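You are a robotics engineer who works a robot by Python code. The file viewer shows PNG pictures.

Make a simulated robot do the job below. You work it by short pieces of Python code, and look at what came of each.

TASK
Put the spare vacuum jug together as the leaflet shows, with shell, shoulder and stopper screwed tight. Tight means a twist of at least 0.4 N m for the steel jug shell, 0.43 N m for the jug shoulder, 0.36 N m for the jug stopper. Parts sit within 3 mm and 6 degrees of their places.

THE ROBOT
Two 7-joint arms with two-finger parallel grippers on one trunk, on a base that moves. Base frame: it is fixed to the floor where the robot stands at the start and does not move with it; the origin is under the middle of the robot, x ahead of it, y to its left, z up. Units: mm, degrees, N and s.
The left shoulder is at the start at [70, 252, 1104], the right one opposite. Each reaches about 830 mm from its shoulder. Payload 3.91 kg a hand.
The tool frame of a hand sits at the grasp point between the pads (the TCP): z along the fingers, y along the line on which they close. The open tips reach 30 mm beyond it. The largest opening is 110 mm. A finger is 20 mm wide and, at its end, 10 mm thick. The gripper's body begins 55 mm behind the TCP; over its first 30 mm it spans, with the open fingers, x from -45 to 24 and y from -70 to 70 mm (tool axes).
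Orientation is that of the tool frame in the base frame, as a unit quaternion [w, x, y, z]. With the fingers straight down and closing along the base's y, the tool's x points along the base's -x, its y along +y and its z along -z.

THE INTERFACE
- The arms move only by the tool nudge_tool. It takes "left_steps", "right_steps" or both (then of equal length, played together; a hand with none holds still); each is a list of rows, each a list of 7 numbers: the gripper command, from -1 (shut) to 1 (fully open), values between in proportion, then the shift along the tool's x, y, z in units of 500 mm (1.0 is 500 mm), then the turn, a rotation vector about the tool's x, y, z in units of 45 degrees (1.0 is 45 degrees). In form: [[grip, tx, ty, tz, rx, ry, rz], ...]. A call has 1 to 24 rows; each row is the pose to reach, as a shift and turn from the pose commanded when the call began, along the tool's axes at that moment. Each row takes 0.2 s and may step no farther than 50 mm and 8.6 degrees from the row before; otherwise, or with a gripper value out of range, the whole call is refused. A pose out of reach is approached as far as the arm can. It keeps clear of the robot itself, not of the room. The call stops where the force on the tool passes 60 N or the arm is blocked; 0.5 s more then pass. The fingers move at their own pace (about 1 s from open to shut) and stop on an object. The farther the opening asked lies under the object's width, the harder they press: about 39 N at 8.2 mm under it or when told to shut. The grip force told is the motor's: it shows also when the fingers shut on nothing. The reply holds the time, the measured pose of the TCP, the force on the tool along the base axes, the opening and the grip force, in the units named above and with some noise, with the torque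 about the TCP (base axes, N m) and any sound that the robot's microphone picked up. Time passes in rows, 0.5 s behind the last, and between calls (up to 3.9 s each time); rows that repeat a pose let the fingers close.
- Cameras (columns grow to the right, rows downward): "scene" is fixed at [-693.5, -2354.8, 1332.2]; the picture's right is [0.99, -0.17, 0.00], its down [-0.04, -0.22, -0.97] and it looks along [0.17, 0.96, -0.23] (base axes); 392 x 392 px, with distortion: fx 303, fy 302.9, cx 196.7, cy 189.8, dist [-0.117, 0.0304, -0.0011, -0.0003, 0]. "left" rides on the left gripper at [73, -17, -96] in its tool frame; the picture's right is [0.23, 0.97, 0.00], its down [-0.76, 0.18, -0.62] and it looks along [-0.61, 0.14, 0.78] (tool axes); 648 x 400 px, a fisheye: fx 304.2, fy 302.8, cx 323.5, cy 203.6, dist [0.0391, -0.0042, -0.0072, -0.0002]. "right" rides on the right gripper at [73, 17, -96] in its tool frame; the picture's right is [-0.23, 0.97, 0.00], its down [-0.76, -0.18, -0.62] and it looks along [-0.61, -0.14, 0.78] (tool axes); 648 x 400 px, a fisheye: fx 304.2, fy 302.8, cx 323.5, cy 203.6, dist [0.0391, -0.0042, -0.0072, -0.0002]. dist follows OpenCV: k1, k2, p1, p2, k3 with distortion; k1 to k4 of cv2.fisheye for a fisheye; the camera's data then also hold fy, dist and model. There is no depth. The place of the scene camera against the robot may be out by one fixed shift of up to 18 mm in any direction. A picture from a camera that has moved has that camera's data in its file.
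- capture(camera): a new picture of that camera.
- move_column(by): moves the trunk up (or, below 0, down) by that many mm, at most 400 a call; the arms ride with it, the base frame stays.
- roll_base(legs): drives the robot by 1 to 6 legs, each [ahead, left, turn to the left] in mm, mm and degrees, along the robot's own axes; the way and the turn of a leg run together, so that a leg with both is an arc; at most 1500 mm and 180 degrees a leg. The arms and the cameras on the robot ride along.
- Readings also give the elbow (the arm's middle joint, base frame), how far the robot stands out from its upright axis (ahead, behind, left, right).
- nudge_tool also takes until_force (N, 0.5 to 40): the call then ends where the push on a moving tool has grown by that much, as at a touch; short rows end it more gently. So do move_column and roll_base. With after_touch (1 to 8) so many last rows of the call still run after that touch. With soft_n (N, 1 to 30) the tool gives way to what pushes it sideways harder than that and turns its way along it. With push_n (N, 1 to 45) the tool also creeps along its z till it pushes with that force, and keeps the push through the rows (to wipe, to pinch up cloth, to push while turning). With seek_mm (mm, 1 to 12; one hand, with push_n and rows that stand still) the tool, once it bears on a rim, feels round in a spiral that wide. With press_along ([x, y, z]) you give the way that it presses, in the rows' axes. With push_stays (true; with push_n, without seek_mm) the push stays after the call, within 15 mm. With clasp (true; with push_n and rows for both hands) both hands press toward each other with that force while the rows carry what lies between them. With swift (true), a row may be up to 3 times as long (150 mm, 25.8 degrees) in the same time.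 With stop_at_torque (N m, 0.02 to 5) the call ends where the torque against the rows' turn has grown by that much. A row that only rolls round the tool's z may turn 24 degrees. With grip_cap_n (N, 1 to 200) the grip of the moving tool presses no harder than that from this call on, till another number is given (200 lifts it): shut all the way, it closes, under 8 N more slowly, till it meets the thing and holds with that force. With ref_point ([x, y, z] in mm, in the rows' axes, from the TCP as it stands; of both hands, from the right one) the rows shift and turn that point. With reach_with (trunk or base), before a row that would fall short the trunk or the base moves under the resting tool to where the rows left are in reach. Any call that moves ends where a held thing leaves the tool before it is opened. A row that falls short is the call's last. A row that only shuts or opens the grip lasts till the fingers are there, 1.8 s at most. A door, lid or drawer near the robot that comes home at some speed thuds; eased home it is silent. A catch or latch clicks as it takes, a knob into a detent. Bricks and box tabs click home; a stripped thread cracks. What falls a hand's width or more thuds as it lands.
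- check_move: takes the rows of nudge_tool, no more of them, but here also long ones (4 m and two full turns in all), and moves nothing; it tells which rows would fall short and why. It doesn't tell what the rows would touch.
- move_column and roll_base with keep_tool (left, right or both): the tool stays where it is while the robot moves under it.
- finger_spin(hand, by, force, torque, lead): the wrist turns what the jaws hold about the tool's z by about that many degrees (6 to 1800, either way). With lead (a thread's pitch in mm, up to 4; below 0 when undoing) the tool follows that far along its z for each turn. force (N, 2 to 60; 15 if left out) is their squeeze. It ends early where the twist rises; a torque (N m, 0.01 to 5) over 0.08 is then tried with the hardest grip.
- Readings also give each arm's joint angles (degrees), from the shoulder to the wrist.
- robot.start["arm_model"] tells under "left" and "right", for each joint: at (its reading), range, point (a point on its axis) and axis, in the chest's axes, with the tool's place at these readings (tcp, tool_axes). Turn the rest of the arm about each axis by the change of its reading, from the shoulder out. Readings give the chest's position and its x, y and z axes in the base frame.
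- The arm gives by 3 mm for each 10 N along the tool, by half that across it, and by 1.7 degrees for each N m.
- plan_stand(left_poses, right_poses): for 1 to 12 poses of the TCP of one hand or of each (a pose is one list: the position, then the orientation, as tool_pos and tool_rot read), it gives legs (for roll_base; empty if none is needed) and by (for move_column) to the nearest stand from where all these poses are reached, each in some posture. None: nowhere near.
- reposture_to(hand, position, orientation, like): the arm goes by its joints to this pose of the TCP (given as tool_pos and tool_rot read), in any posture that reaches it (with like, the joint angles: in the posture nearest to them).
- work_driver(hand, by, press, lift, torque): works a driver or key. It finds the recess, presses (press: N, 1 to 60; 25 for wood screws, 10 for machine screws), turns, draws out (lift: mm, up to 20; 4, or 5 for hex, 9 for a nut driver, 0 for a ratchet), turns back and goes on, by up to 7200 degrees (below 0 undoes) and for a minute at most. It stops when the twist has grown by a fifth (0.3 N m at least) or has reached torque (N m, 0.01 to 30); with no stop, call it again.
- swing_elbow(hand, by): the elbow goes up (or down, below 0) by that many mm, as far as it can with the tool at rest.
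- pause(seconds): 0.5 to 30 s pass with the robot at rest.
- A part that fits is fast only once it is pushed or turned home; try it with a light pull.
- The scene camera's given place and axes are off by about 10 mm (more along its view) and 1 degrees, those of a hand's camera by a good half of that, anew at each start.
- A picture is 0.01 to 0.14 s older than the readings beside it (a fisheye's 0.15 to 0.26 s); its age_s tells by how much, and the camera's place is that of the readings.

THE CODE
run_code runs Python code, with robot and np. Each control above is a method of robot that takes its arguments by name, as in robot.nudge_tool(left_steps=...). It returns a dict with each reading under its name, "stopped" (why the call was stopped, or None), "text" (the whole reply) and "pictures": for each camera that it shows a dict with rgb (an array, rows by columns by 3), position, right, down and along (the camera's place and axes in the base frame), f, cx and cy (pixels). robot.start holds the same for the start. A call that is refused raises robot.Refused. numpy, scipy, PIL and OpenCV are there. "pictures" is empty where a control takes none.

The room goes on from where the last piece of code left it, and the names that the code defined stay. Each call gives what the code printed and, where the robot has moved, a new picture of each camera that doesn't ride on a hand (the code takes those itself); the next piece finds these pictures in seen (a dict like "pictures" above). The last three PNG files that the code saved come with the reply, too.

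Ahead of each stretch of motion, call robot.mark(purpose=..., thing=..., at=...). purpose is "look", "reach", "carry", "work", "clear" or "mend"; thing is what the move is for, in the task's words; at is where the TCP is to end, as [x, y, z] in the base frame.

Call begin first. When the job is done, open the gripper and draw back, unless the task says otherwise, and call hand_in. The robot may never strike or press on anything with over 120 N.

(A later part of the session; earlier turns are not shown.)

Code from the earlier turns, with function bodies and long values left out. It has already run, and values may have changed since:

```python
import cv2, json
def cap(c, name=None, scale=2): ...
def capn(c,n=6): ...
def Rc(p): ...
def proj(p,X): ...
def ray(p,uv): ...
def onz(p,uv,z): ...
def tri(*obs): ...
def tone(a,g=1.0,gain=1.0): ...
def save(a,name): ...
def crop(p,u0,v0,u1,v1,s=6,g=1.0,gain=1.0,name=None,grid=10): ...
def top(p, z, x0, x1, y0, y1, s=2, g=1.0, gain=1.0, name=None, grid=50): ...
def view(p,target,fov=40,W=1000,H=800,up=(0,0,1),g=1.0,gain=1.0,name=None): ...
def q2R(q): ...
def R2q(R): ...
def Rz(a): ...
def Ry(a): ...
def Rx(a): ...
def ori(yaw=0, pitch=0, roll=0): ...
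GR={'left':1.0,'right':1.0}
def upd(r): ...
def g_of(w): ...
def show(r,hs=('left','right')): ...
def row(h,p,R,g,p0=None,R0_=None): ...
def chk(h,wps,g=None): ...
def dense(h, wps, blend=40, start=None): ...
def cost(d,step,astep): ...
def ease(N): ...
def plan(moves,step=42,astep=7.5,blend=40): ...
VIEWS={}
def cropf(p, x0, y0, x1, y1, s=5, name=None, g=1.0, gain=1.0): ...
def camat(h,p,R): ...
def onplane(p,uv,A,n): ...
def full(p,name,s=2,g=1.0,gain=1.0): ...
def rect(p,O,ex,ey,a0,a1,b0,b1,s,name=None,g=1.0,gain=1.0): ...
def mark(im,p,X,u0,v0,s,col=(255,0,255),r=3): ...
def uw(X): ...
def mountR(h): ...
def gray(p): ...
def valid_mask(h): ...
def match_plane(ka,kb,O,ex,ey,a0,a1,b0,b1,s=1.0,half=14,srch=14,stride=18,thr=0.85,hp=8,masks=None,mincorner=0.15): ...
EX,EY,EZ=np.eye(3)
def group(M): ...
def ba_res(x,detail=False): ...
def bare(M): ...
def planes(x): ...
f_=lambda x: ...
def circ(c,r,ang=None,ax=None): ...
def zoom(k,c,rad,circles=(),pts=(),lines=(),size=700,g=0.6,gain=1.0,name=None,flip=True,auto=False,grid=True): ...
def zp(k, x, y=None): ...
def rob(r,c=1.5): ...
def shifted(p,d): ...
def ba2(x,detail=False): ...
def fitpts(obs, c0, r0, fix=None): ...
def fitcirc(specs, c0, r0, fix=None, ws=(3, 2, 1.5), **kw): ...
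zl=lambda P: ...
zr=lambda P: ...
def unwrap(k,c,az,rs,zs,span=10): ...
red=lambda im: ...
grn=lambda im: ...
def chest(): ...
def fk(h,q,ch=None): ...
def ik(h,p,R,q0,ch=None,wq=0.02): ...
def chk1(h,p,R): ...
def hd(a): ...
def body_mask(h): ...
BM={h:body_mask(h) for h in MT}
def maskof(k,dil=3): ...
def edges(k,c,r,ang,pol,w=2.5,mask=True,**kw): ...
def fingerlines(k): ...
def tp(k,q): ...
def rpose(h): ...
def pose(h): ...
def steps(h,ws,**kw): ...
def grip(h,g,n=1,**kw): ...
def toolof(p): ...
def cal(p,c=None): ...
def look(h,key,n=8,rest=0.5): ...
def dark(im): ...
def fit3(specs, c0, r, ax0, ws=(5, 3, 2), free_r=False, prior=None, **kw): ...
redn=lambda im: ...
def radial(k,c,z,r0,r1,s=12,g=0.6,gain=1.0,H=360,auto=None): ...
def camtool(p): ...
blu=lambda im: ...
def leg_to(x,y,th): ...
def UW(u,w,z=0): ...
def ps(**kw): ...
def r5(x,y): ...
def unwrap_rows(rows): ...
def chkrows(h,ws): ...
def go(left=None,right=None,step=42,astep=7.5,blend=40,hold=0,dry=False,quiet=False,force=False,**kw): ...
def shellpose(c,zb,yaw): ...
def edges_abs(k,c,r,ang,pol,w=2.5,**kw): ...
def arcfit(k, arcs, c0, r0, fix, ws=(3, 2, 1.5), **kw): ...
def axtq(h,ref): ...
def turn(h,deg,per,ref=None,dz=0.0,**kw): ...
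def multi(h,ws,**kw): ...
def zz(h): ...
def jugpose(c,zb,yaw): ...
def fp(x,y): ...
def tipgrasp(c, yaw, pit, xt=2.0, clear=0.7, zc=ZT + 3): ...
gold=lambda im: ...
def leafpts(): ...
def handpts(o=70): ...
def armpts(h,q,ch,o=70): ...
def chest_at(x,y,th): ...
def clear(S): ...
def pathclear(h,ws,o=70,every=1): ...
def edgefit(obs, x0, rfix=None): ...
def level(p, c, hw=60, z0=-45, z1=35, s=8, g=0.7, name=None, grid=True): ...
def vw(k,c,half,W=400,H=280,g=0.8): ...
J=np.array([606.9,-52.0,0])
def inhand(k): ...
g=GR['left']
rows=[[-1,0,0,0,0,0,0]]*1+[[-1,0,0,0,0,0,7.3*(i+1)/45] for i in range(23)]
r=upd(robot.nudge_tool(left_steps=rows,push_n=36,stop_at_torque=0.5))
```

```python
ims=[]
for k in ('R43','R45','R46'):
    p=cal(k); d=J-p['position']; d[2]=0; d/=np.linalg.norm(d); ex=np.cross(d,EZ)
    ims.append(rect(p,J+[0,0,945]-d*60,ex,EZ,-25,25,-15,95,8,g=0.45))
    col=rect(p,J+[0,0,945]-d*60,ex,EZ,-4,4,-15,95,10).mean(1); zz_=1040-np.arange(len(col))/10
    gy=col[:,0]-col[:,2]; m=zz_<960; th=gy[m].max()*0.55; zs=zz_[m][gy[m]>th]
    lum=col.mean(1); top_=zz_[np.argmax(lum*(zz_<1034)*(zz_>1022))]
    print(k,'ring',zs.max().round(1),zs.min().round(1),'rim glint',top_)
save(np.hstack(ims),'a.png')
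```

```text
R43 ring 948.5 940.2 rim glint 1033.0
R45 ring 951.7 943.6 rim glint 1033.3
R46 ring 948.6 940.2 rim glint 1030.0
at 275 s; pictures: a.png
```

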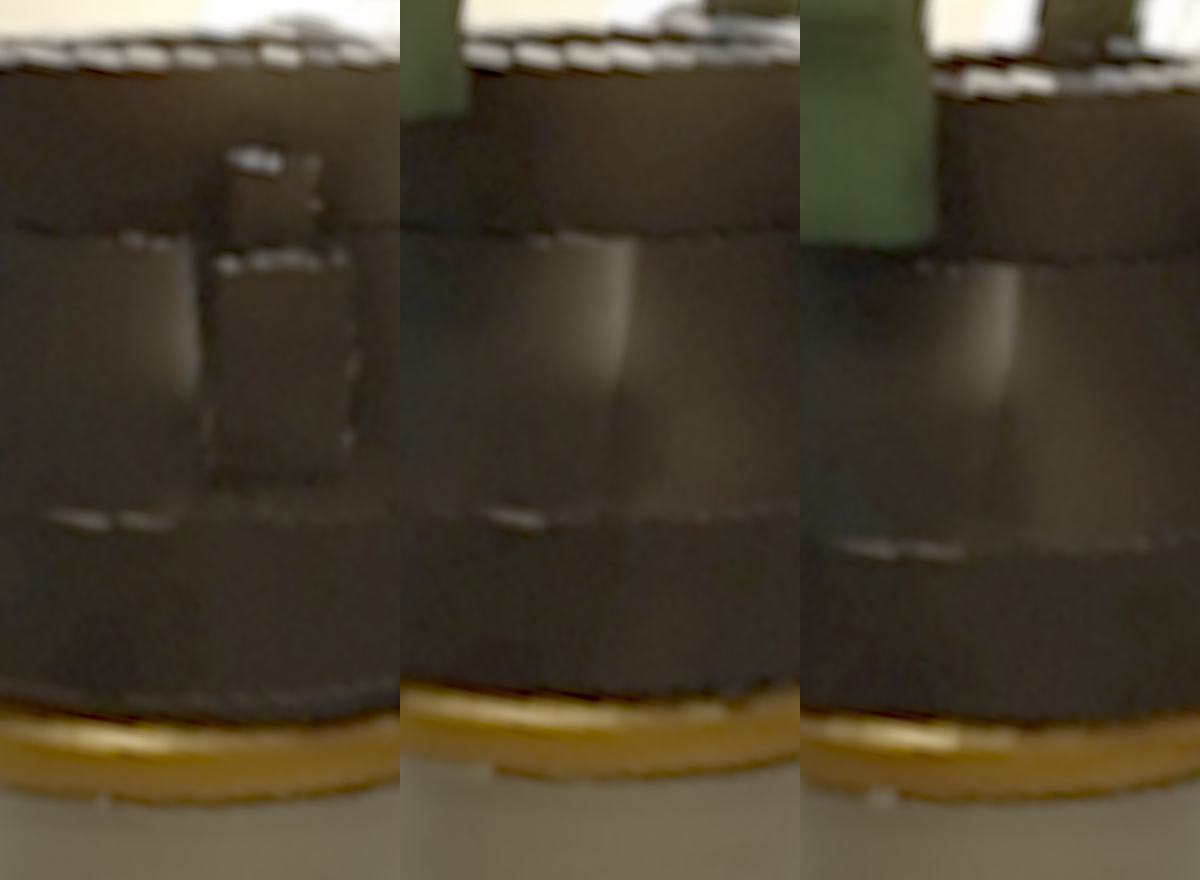

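```python
r=upd(robot.pause(seconds=0.6)); print(r['left_ft_force'],r['left_wrist_torque'])
look('left','L54',rest=0)
ims=[]
for k in ('L43','L52','L53','L54'):
    im=top(cal(k),979,582,632,-77,-27,s=10,g=0.6,grid=0); im=np.clip((im-np.percentile(im,2))/(np.percentile(im,90)-np.percentile(im,2))*220,0,255); ims.append(im)
save(np.vstack([np.hstack(ims[:2]),np.hstack(ims[2:])]),'a.png'); full(cal('L54'),'b.png',g=0.6)
```

```text
[0.6, -0.7, 33.0] [-0.02, -0.06, 0.09]
at 276 s; pictures: scene, a.png, b.png
```

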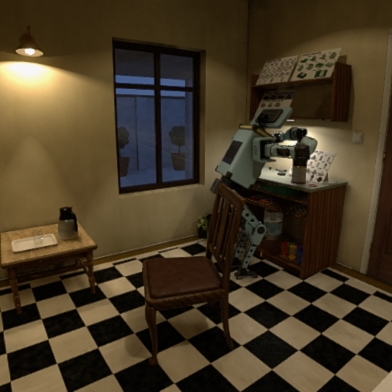

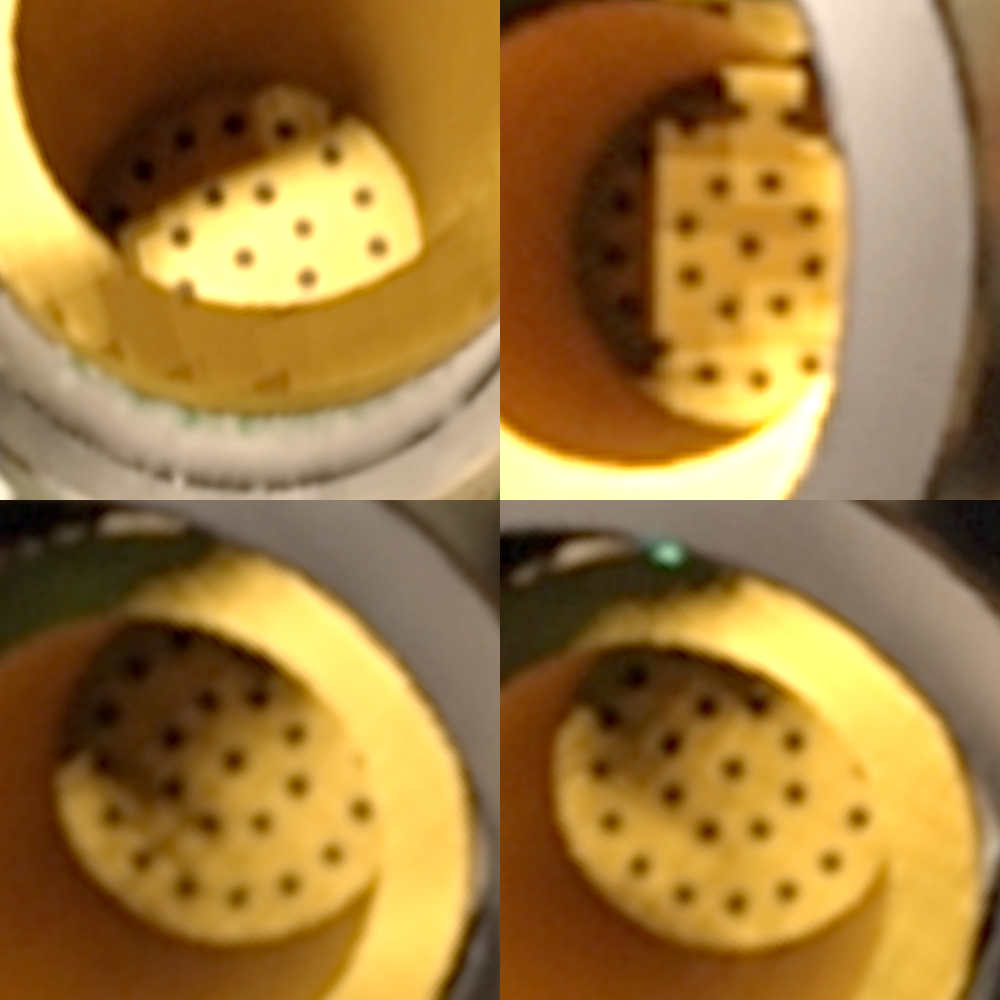

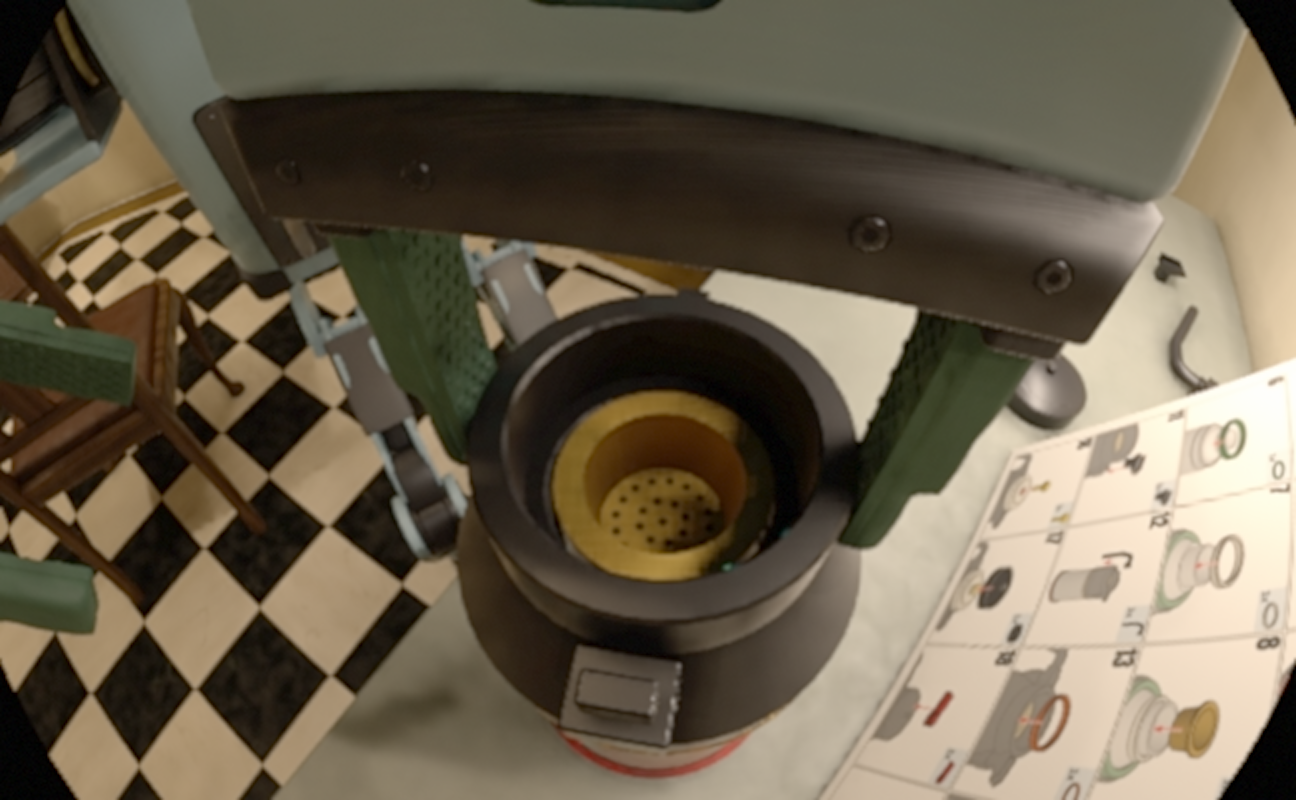

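```python
r=upd(robot.nudge_tool(left_steps=[[-1,0,0,-z/500,0,0,0] for z in (6,11,14,14,14)])); show(r,('left',))
```

```text
t 277.1 stopped: None
  left [606.3, -51.8, 1038.6] z [0.006, -0.005, -1.0] yaw 132.1 F [-1.5, -1.3, 5.6] T [-0.19, -0.26, 0.06] open 87.3 gf 39.0 
     q [126.7, 6.2, -78.6, 86.8, 96.7, -102.1, -146.8] elb [530.7, 241.3, 1160.0]
  >> left joints allow a turn about the tool's z of: [20.0, -340.0]
  >> stops so far: 2
at 277 s; pictures: scene
```

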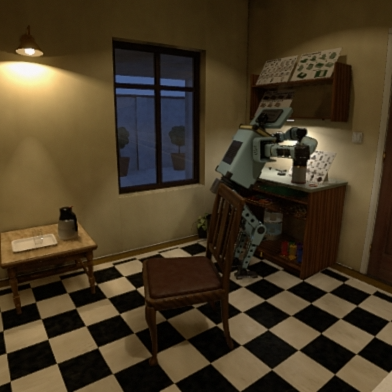

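```python
r=upd(robot.nudge_tool(left_steps=[[-1,0,0,-z/500,0,0,0] for z in (3,6,6,6,6)])); show(r,('left',))
look('right','R47',rest=0)
def strips(keys,name='a.png'):
    ims=[]
    for k in keys:
        p=cal(k); d=J-p['position']; d[2]=0; d/=np.linalg.norm(d); ex=np.cross(d,EZ)
        ims.append(rect(p,J+[0,0,945]-d*60,ex,EZ,-25,25,-15,95,8,g=0.45))
    save(np.hstack(ims),name)
strips(('R46','R47'))
```

```text
t 278.2 stopped: None
  left [605.0, -50.7, 1038.3] z [0.002, -0.001, -1.0] yaw 131.7 F [0.0, -1.2, -0.5] T [-0.2, -0.24, -0.05] open 87.3 gf 38.8 
     q [126.7, 6.3, -78.5, 87.0, 96.8, -102.4, -147.0] elb [530.7, 241.3, 1160.0]
  >> left joints allow a turn about the tool's z of: [20.0, -340.0]
  >> stops so far: 2
at 278 s; pictures: scene, a.png
```

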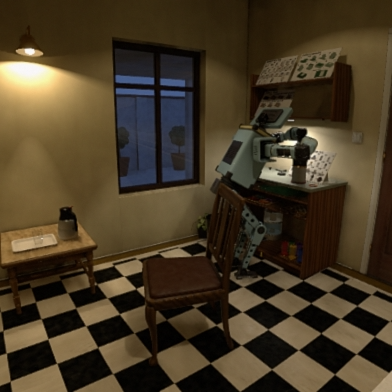

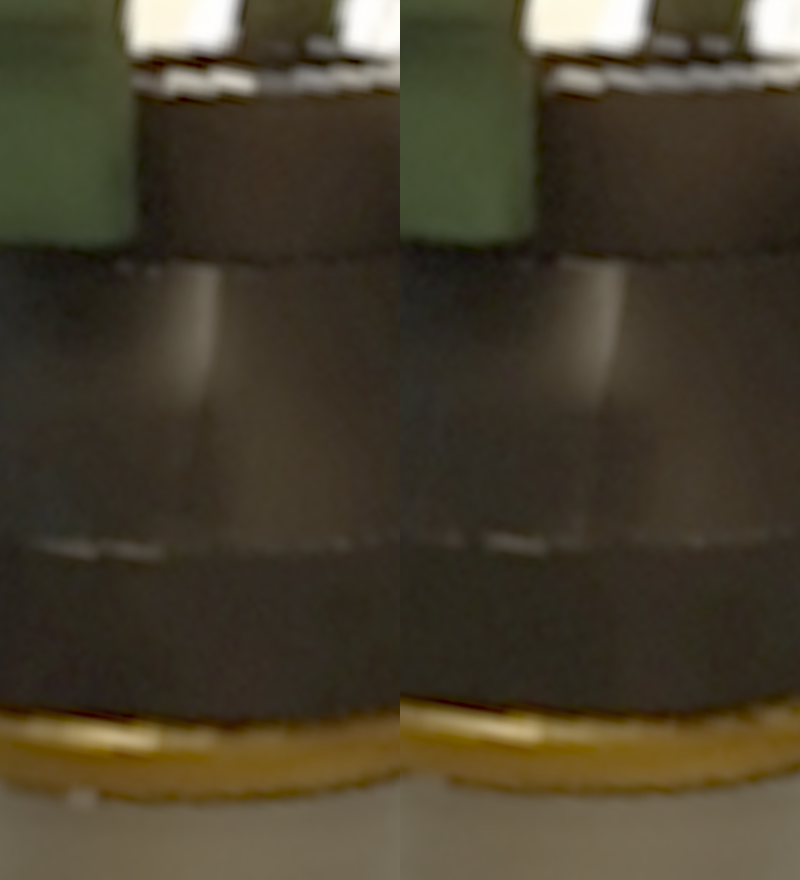

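```python
r=upd(robot.nudge_tool(left_steps=[[-1,0,0,-z/500,0,0,0] for z in (1.5,3,4.5,6,6,6,6)],until_force=4.5)); show(r,('left',))
look('right','R48',rest=0); strips(('R47','R48'))
```

```text
t 279.3 stopped: stopped in row 3 (left hand): the force on the tool changed by as much as was asked; the commanded pose now lies on the row's line, as far along as the tool got
  left [607.3, -51.5, 1038.4] z [-0.001, 0.003, -1.0] yaw 131.9 F [-3.1, 1.7, -0.8] T [0.03, -0.09, 0.01] open 87.3 gf 38.2 
     q [126.6, 6.0, -78.5, 86.4, 96.9, -102.8, -147.2] elb [532.3, 235.7, 1158.6]
  >> left joints allow a turn about the tool's z of: [20.0, -340.0]
  >> stops so far: 2
  >> stopped in row 3 (left hand): the force on the tool changed by as much as was asked; the commanded pose now lies on the row's line, as far along as the tool got
at 279 s; pictures: scene, a.png
```

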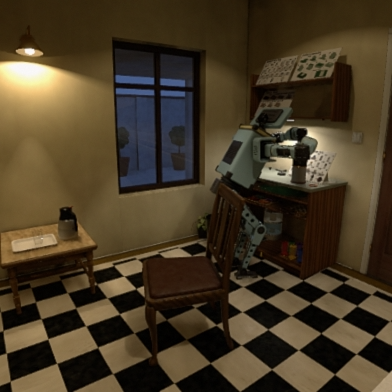

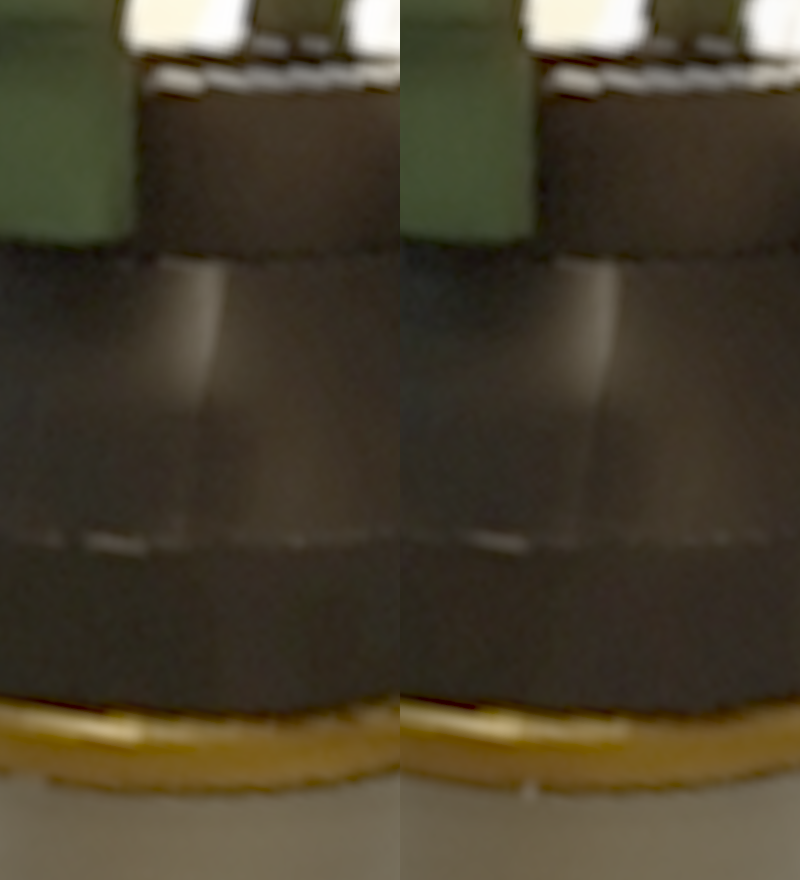

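```python
r=upd(robot.nudge_tool(left_steps=[[-1,0,0,-z/500,0,0,0] for z in (2.5,5,5,5,5)])); show(r,('left',))
look('right','R49',rest=0); strips(('R48','R49'))
```

```text
t 280.5 stopped: None
  left [607.4, -51.2, 1040.0] z [0.001, 0.002, -1.0] yaw 131.9 F [0.3, -0.2, -5.1] T [-0.04, 0.02, -0.02] open 87.3 gf 38.6 
     q [128.4, 6.3, -81.1, 86.4, 98.9, -100.4, -147.5] elb [526.4, 242.0, 1171.1]
  >> left joints allow a turn about the tool's z of: [20.0, -340.0]
  >> stops so far: 2
at 281 s; pictures: scene, a.png
```

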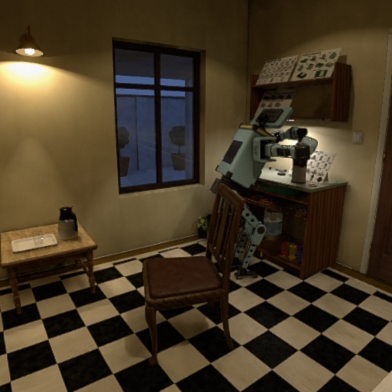

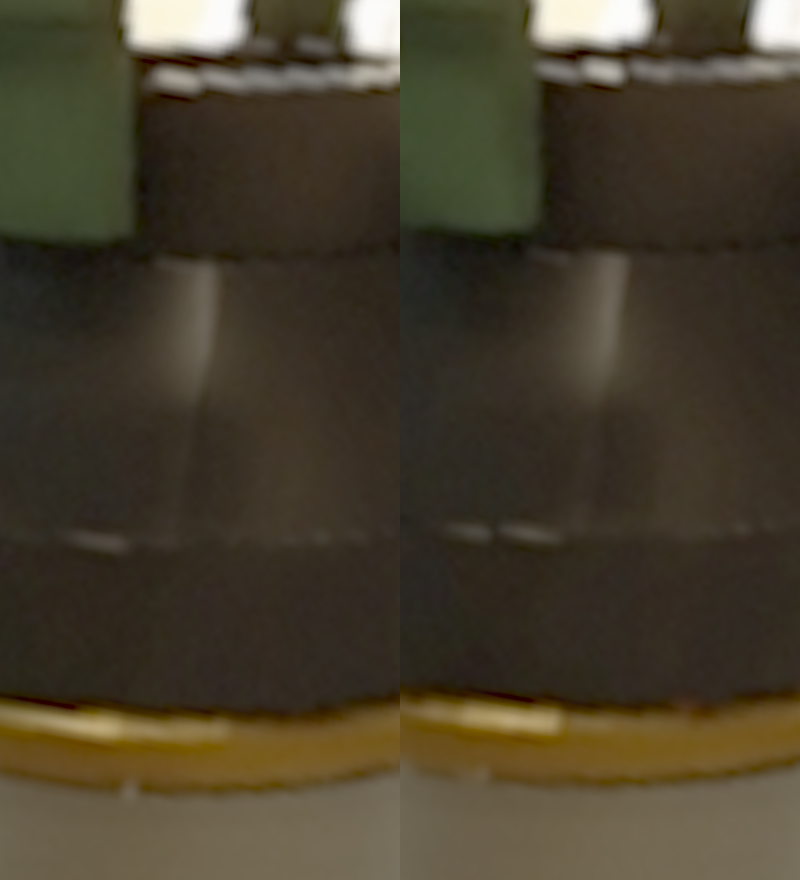

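```python
g=g_of(100)
rows=[[-1,0,0,3/500,0,0,0],[g,0,0,3/500,0,0,0],[g,0,0,-14/500,0,0,0]]+[[g,0,0,-14/500,0,0,-23*(i+1)/45] for i in range(8)]+[[g_of(95),0,0,-5/500,0,0,-184/45],[g_of(95),0,0,-1.5/500,0,0,-184/45],[-1,0,0,-1.5/500,0,0,-184/45]]
r=upd(robot.nudge_tool(left_steps=rows)); GR['left']=-1; show(r,('left',))
```

```text
t 284.5 stopped: None
  left [606.7, -51.0, 1046.3] z [-0.002, 0.005, -1.0] yaw -44.1 F [0.8, 1.1, 0.6] T [0.01, 0.0, 0.0] open 87.3 gf 38.5 
     q [141.3, 6.6, -95.4, 86.0, 112.0, -89.1, 33.0] elb [511.9, 242.2, 1233.3]
  >> left joints allow a turn about the tool's z of: [200.0, -160.0]
  >> stops so far: 2
at 285 s; pictures: scene
```

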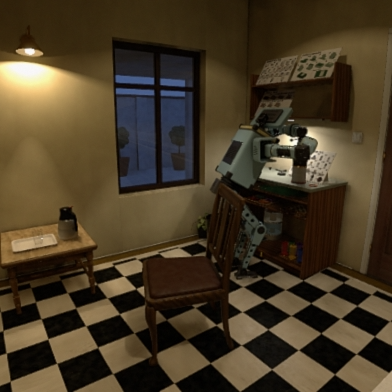

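```python
rows=[[-1,0,0,0,0,0,0]]*1+[[-1,0,0,0,0,0,8.3*(i+1)/45] for i in range(23)]
r=upd(robot.nudge_tool(left_steps=rows,push_n=34,stop_at_torque=0.48)); show(r,('left',))
look('right','R50',rest=0); look('left','L55',rest=0); strips(('R46','R50'))
def holes(keys,name='b.png',z=979):
    ims=[]
    for k in keys:
        im=top(cal(k),z,582,632,-77,-27,s=10,g=0.6,grid=0); ims.append(np.clip((im-np.percentile(im,2))/(np.percentile(im,90)-np.percentile(im,2))*220,0,255))
    save(np.hstack(ims),name)
holes(('L54','L55'))
```

```text
t 288.4 stopped: stopped in row 17 (left hand): the torque grew by the amount asked; the commanded pose is now the measured one
  left [608.2, -51.0, 1040.3] z [0.007, -0.003, -1.0] yaw -161.9 F [-1.2, -1.8, 0.0] T [0.05, 0.08, 0.05] open 87.3 gf 39.0 
     q [130.0, 6.6, -82.1, 86.6, 100.0, -99.5, -81.4] elb [528.9, 239.9, 1177.4]
  >> left joints allow a turn about the tool's z of: [90.0, -270.0]
  >> stops so far: 2
  >> stopped in row 17 (left hand): the torque grew by the amount asked; the commanded pose is now the measured one
at 288 s; pictures: scene, a.png, b.png
```

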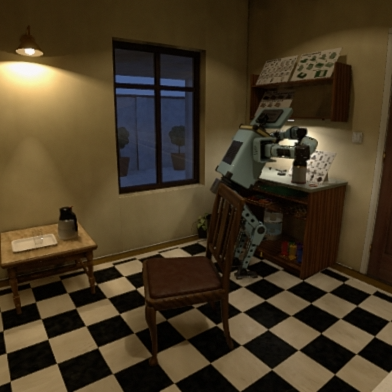

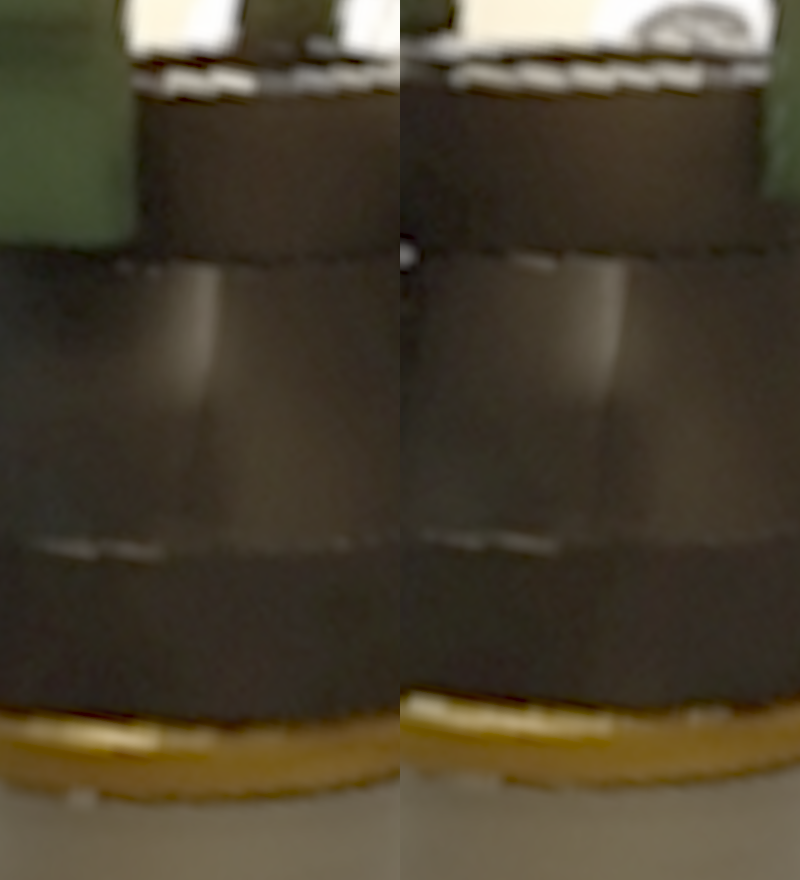

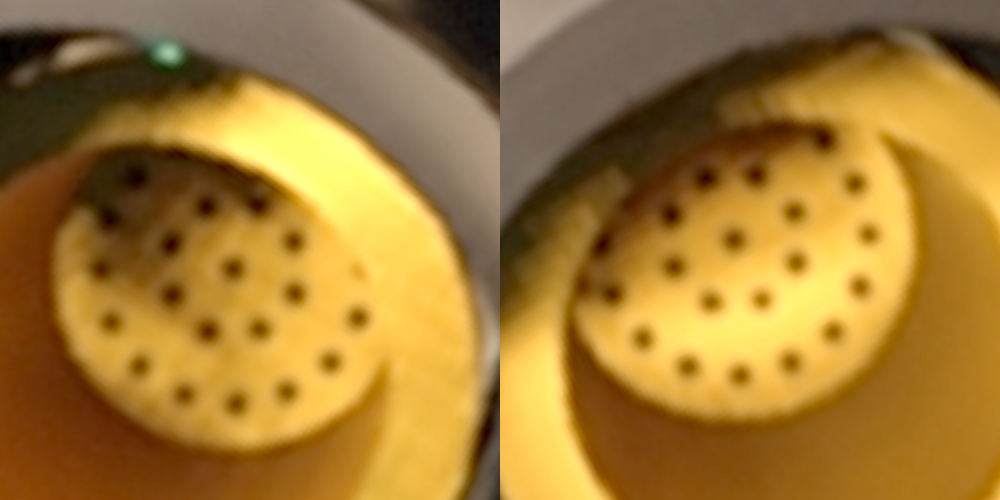

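```python
rows=[[-1,0,0,0,0,0,0]]*3+[[-1,0,0,0,0,0,a/45] for a in (1,2,3,4,4,4,4)]
r=upd(robot.nudge_tool(left_steps=rows,push_n=38)); show(r,('left',))
look('left','L56',rest=0); holes(('L55','L56'))
```

```text
t 290.6 stopped: None
  left [608.4, -50.9, 1032.5] z [0.016, 0.0, -1.0] yaw -165.2 F [-0.1, 0.4, 37.3] T [0.28, 0.13, 0.28] open 87.3 gf 38.7 
     q [128.9, 6.6, -82.1, 86.9, 98.4, -99.2, -84.5] elb [530.9, 243.7, 1166.9]
  >> left joints allow a turn about the tool's z of: [80.0, -260.0]
  >> stops so far: 2
at 291 s; pictures: scene, b.png
```

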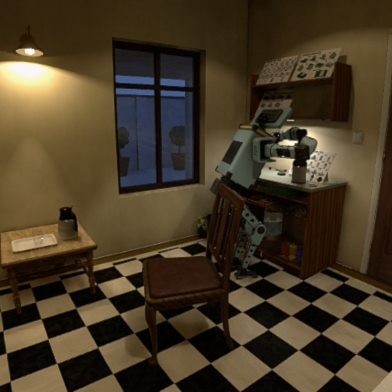

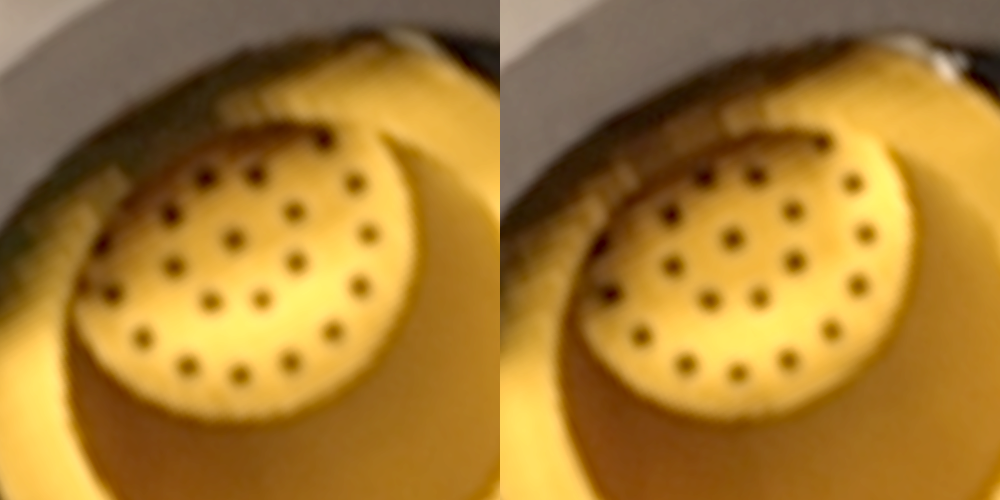

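```python
rows=[[-1,0,0,0,0,0,a/45] for a in (1,2,3,4,5,5,5,5)]
r=upd(robot.nudge_tool(left_steps=rows,push_n=38)); show(r,('left',))
look('left','L57',rest=0); holes(('L56','L57'))
def lugang(k,a0,zt=1015.5,name=None):
    p=cal(k); c=J+54.5*hd(a0); return rect(p,c+[0,0,zt],hd(a0-90),hd(a0),-20,20,-15,15,12,g=0.5)
save(np.hstack([lugang(k,15) for k in ('L55','L56','L57')]),'a.png')
```

```text
t 292.4 stopped: None
  left [608.5, -51.0, 1032.1] z [0.012, 0.001, -1.0] yaw -169.4 F [-2.2, 1.1, 34.9] T [0.23, 0.07, 0.75] open 87.3 gf 37.6 
     q [128.6, 6.5, -81.8, 86.7, 98.2, -99.6, -88.9] elb [528.0, 244.0, 1163.4]
  >> left joints allow a turn about the tool's z of: [80.0, -280.0]
  >> stops so far: 2
at 292 s; pictures: scene, b.png, a.png
```

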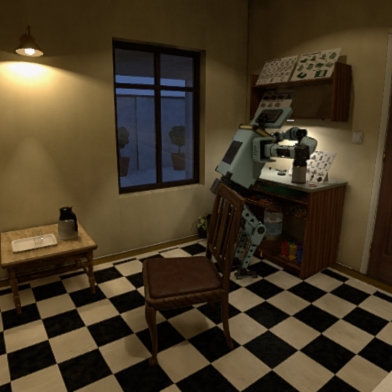

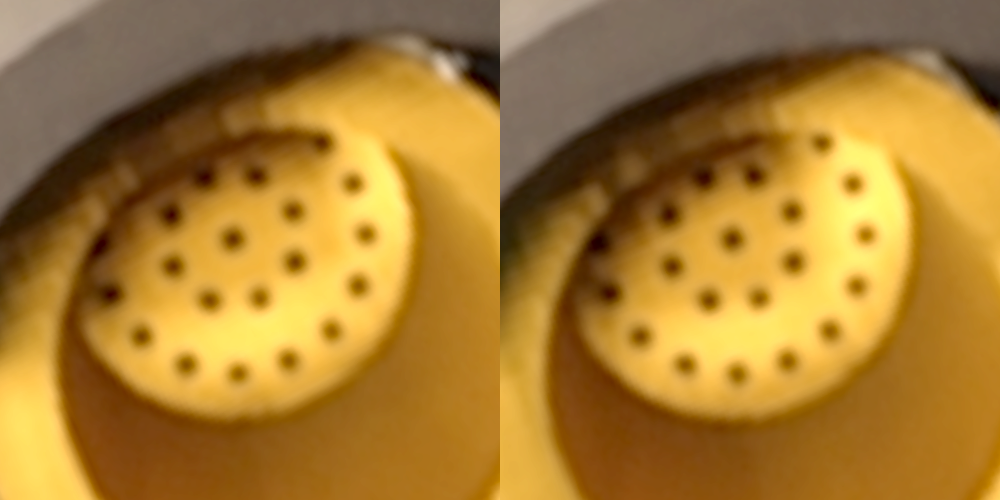

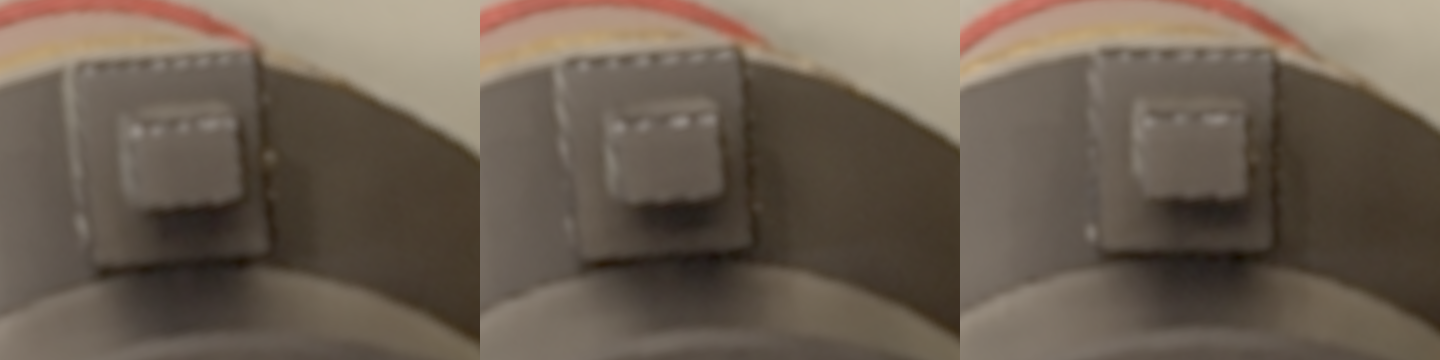

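```python
robot.mark(purpose='clear',thing='jug shoulder',at=[608.,-51.,1065.])
g=g_of(100)
r=upd(robot.nudge_tool(left_steps=[[-1,0,0,-8/500,0,0,-1/45],[-1,0,0,-16/500,0,0,-1.5/45],[g,0,0,-16/500,0,0,-1.5/45],[g,0,0,-32/500,0,0,-1.5/45],[g,0,0,-48/500,0,0,-1.5/45]])); GR['left']=g; show(r,('left',))
look('left','L58'); look('right','R51',rest=0)
def best(c,n=6,half=40,W=520,H=460,g=0.5,name='a.png',skip=()):
    L=[]; c=np.asarray(c,float)
    for k in VIEWS:
        if k[0]=='S' or k in skip: continue
        q=cal(k); uv=proj(q,c)
        if 15<uv[0]<633 and 15<uv[1]<385 and BM[q['hand']][int(uv[1]),int(uv[0])]:
            try:
                if not maskof(q)[int(uv[1]),int(uv[0])]: continue
            except Exception: pass
            if all(np.linalg.norm(q['position']-l[2])>25 for l in L): L.append((round(np.linalg.norm(q['position']-c)),k,q['position'].round()))
    L.sort(key=lambda x:x[0]); L=L[:n]; print([(a,b,c_.tolist()) for a,b,c_ in L]); ims=[]; V={}
    for d,k,_ in L:
        V[k]=vw(k,c,half,W=W,H=H,g=g); im=V[k]['rgb'].copy(); cv2.putText(im,k,(5,20),0,0.6,(0,255,255),1); ims.append(im)
    while len(ims)%3: ims.append(ims[0]*0)
    save(np.vstack([np.hstack(ims[i:i+3]) for i in range(0,len(ims),3)]),name); return V
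VS=best([650,625,812],9,half=35,H=400,name='a.png')
VH=best([735,540,808],6,half=95,H=400,name='b.png')
```

```text
t 294.1 stopped: None
  left [607.8, -50.6, 1061.6] z [0.009, -0.005, -1.0] yaw -169.3 F [0.0, 0.4, -0.2] T [0.04, 0.0, 0.02] open 100.0 gf 0.1 
     q [130.7, 6.0, -79.2, 84.7, 100.1, -102.4, -89.5] elb [529.2, 236.4, 1180.5]
  >> left joints allow a turn about the tool's z of: [80.0, -280.0]
  >> stops so far: 2
[(252, 'L6', [516.0, 770.0, 969.0]), (268, 'L40', [448.0, 620.0, 988.0]), (275, 'L5', [481.0, 504.0, 992.0]), (347, 'L18', [583.0, 407.0, 1073.0]), (370, 'L16', [586.0, 401.0, 1099.0]), (519, 'L0b', [288.0, 462.0, 1146.0]), (662, 'R7', [484.0, 64.0, 1122.0]), (728, 'R0', [286.0, 88.0, 1143.0]), (739, 'L41', [521.0, -41.0, 1106.0])]
[(365, 'L19', [485.0, 507.0, 1071.0]), (623, 'R7', [484.0, 64.0, 1122.0]), (654, 'R2', [589.0, -8.0, 1134.0]), (682, 'L42', [527.0, -44.0, 1092.0]), (698, 'R29', [922.0, -132.0, 841.0]), (700, 'L29', [533.0, -68.0, 1090.0])]
at 295 s; pictures: scene, a.png, b.png
```

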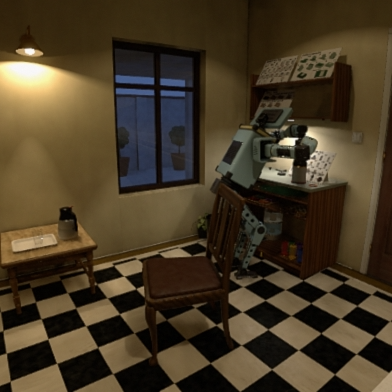

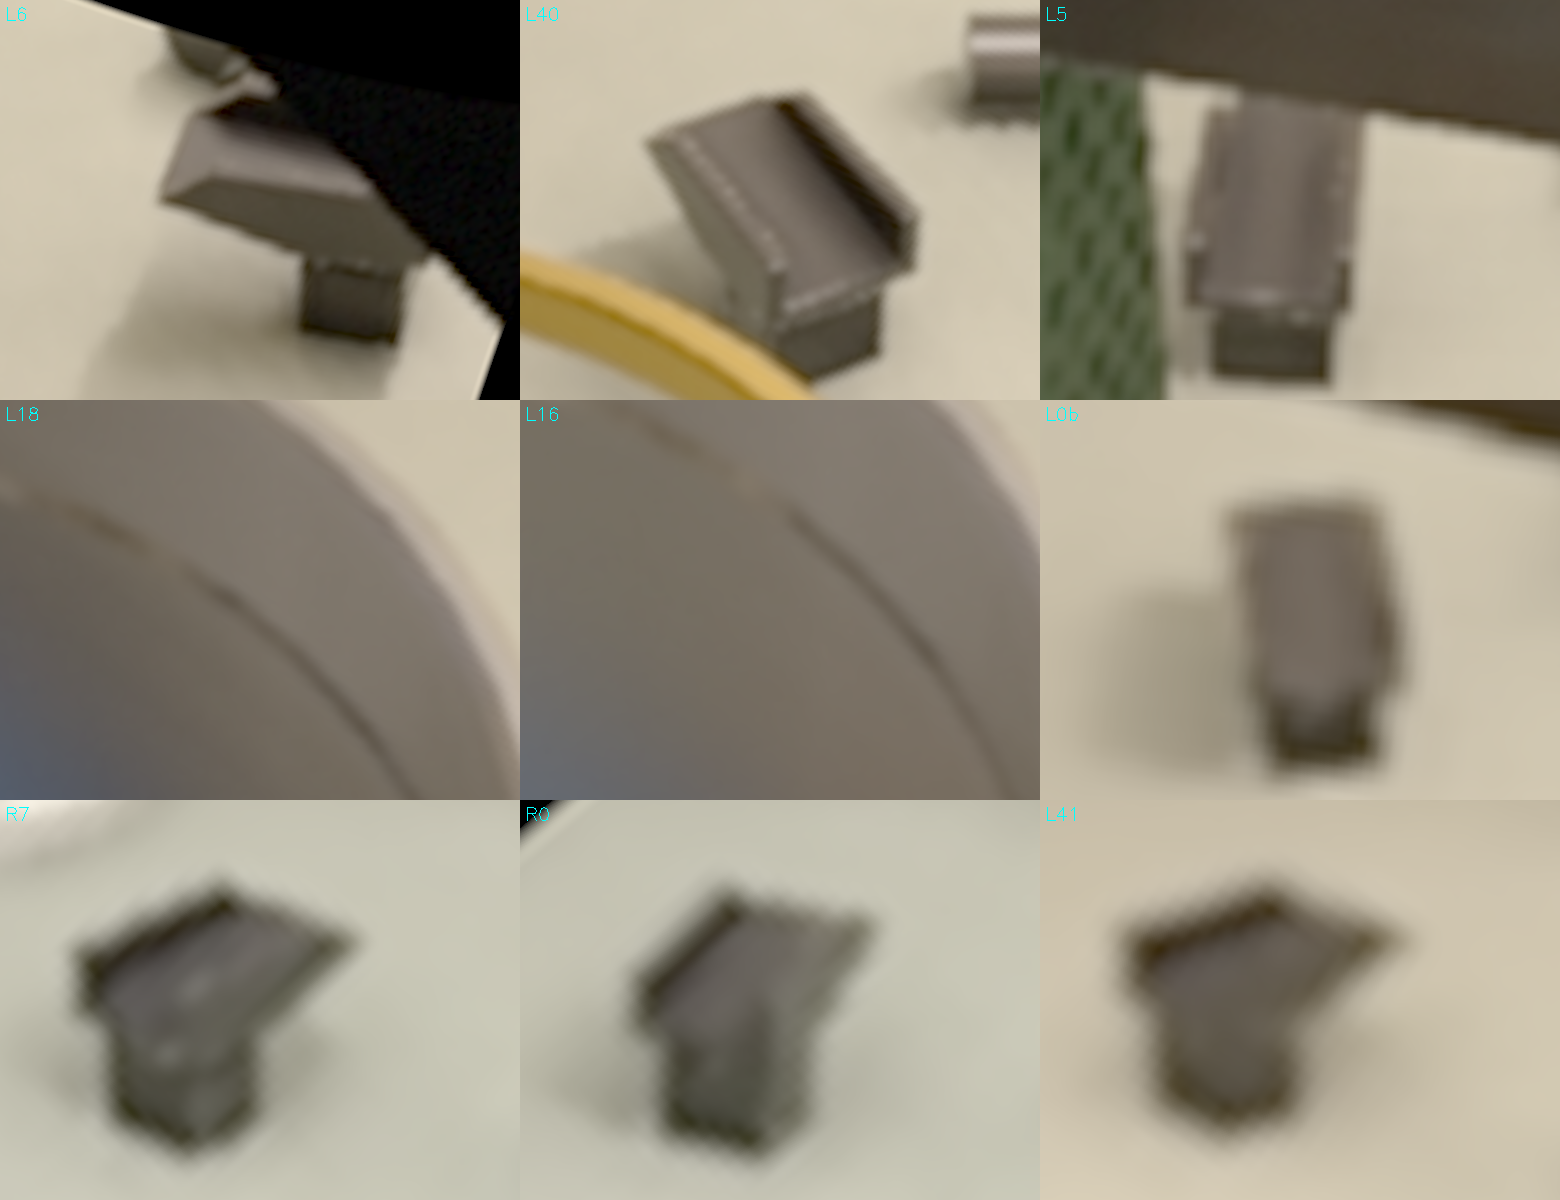

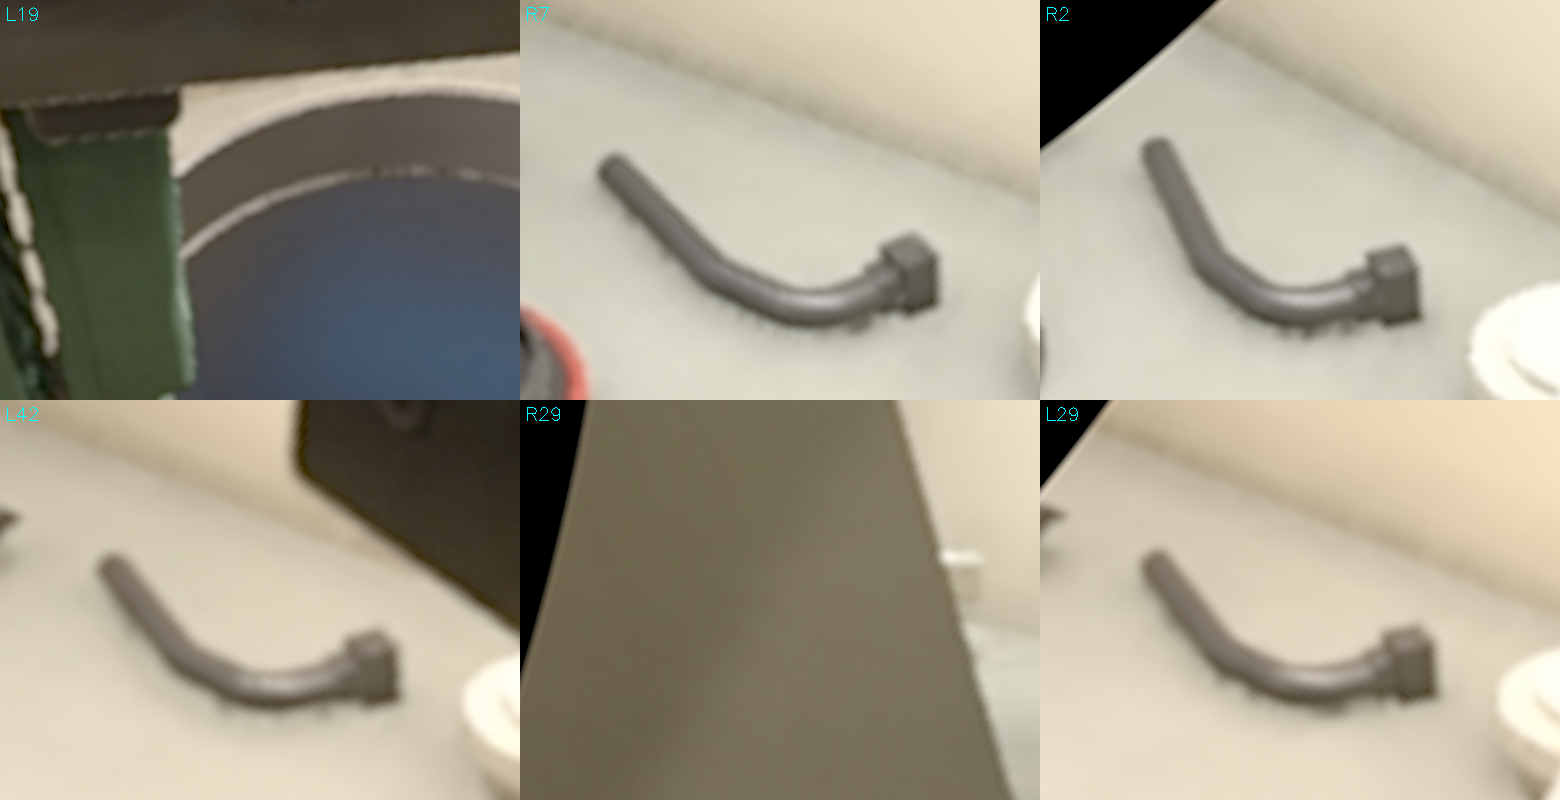

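```python
a,b,c=VS['L6'],VS['L40'],VS['L5']
pts=dict(bl_backright=[(b,(360,355)),(c,(292,384))],bl_backleft=[(a,(398,342)),(c,(172,380))],wallL=[(b,(260,268)),(c,(155,243))],wallR=[(b,(400,213)),(c,(305,250))],tipL=[(a,(162,198)),(b,(125,145))],wallLfront=[(a,(215,175)),(b,(165,143))])
for n,o in pts.items(): X,e=tri(*o); print(n,X.round(1),e)
for n,(v_,uv) in dict(fl=(a,(302,330)),bl=(a,(398,342)),bl5=(c,(172,380)),br5=(c,(292,384)),br40=(b,(360,355))).items(): print(n,onz(v_,uv,797.5).round(1))
x=fitcirc([('L58',(-70,70),1)],J+[0,0,1027],43.3,fix={'z':1027},ws=(5,3,2)); print(toolof(VIEWS['L58'])[0])
top(cal('L58'),1015.5,545,690,-120,25,s=6,g=0.5,grid=10,name='a.png')
level(cal('R51'),J+[0,0,1000],hw=70,z0=-30,z1=40,s=9,g=0.5,name='b.png');
```

```text
bl_backright [638.  611.2 794.9] [0.02, 0.02]
bl_backleft [627.  622.6 798.5] [0.3, 0.3]
wallL [626.7 624.5 821.4] [0.17, 0.17]
wallR [634.5 607.2 823.8] [0.06, 0.06]
tipL [650.3 642.7 821.8] [0.6, 0.6]
wallLfront [646.4 637.2 824.8] [0.17, 0.17]
fl [639.  628.5 797.5]
bl [628.  621.6 797.5]
bl5 [627.3 623.1 797.5]
br5 [635.9 609.8 797.5]
br40 [635.4 611.3 797.5]
circle [ 606.6   -54.01 1027.     43.63] res 0.36 n [27]
[ 607.4  -50.8 1062. ]
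right = [ 0.9  -0.43  0.  ]
at 295 s; pictures: a.png, b.png
```

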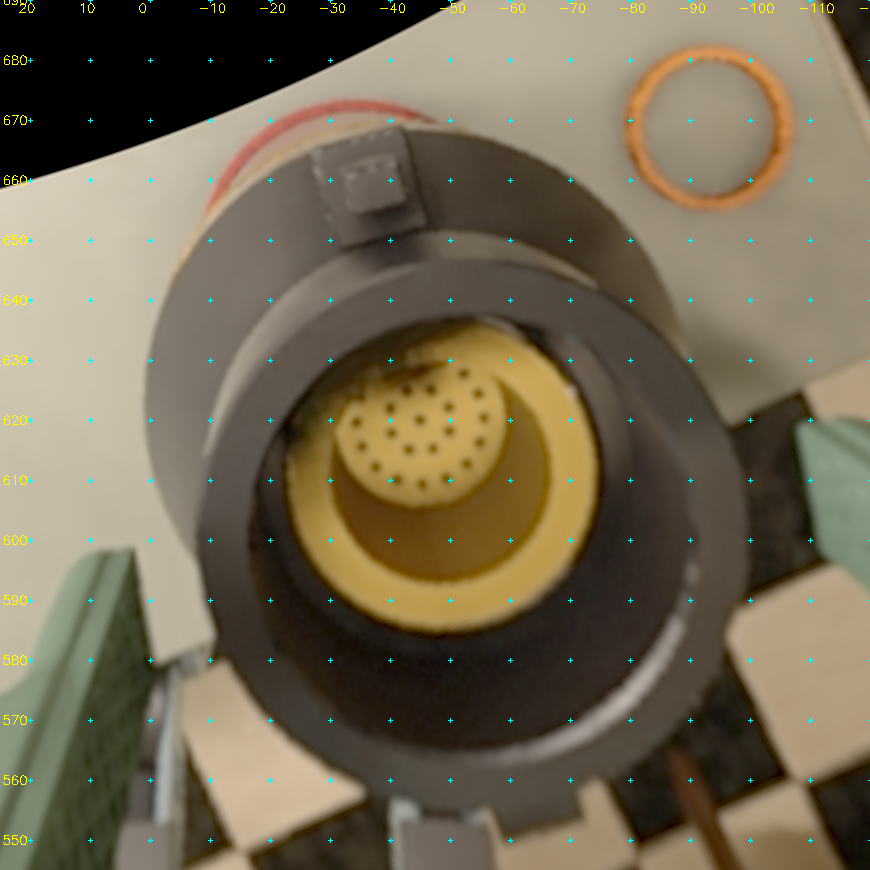

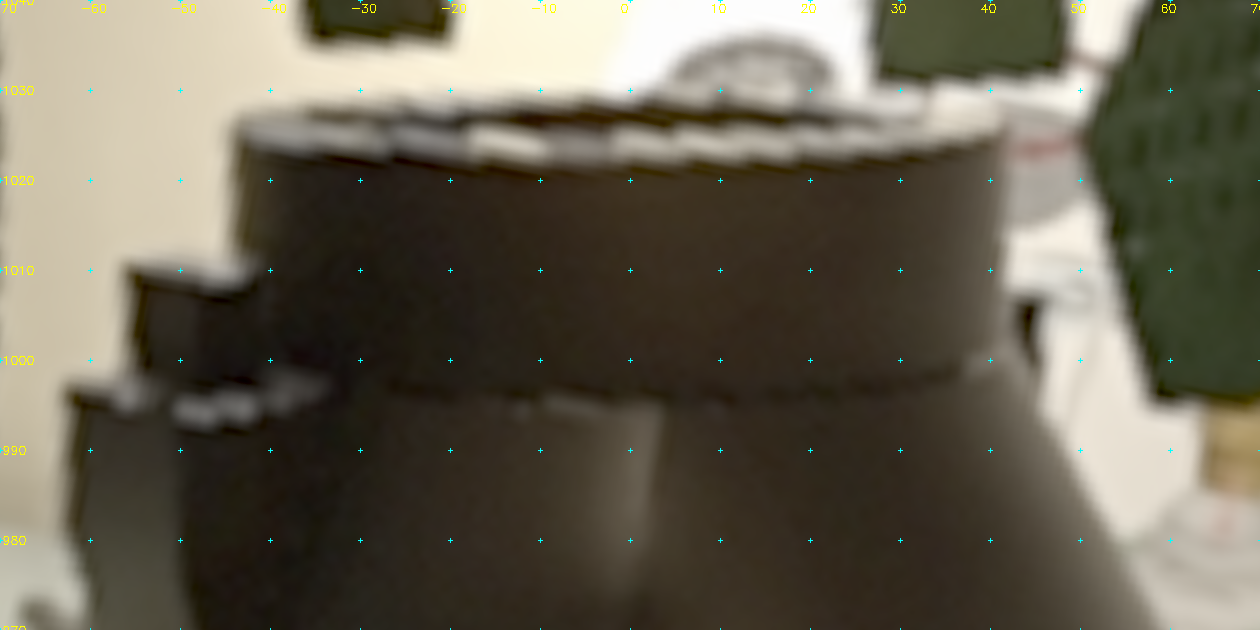

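```python
J=np.array([605.6,-52.1,0]); SP=np.array([636.9,620.4,797.5]); RSP=ori(-146.5,0)
gp=SP+2*hd(33.5)+[0,0,38]
wl=[(np.array([595.,130,1066]),ori(-165,0),g_of(70)),(np.array([600.,480,930]),ori(-150,0),g_of(44)),(gp+[0,0,38],RSP,g_of(40))]
wr=[(np.array([647.,-190,1043]),ori(112,52),g_of(88))]
print(chkrows('left',wl+[(gp,RSP),(gp+[0,0,30],RSP),(np.array([610.,480,930]),ori(-150,0)),(np.array([620.,130,1075]),ori(-160,0)),(np.array([660.,-37,1075]),ori(-164,0)),(np.array([660.,-37,1040]),ori(-164,0))]))
robot.mark(purpose='reach',thing='spout',at=gp.tolist())
r=go(left=wl,right=wr)
look('left','L59'); look('right','R52',rest=0); full(cal('L59'),'a.png',g=0.7); full(cal('R52'),'b.png',g=0.6)
```

```text
every row is in reach
t 298.9 stopped: None
  left [636.4, 623.1, 874.8] z [0.0, 0.0, -1.0] yaw -146.3 F [-0.7, -0.4, 0.3] T [0.02, -0.03, -0.01] open 41.0 gf 0.1 
     q [112.4, 68.4, -88.5, 57.6, 90.3, -84.6, -158.3] elb [342.6, 530.7, 1091.8]
  right [649.5, -191.3, 1042.9] z [-0.295, 0.732, -0.614] yaw 112.0 F [0.1, 0.1, -0.5] T [0.02, 0.0, -0.01] open 88.0 gf 0.1 
     q [116.1, 48.6, -77.0, 88.2, 136.9, -82.6, -70.4] elb [453.9, -499.2, 1106.7]
  >> left joints allow a turn about the tool's z of: [10.0, -330.0]
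  >> right joints allow a turn about the tool's z of: [260.0, -110.0]
  >> stops so far: 2
at 299 s; pictures: scene, a.png, b.png
```

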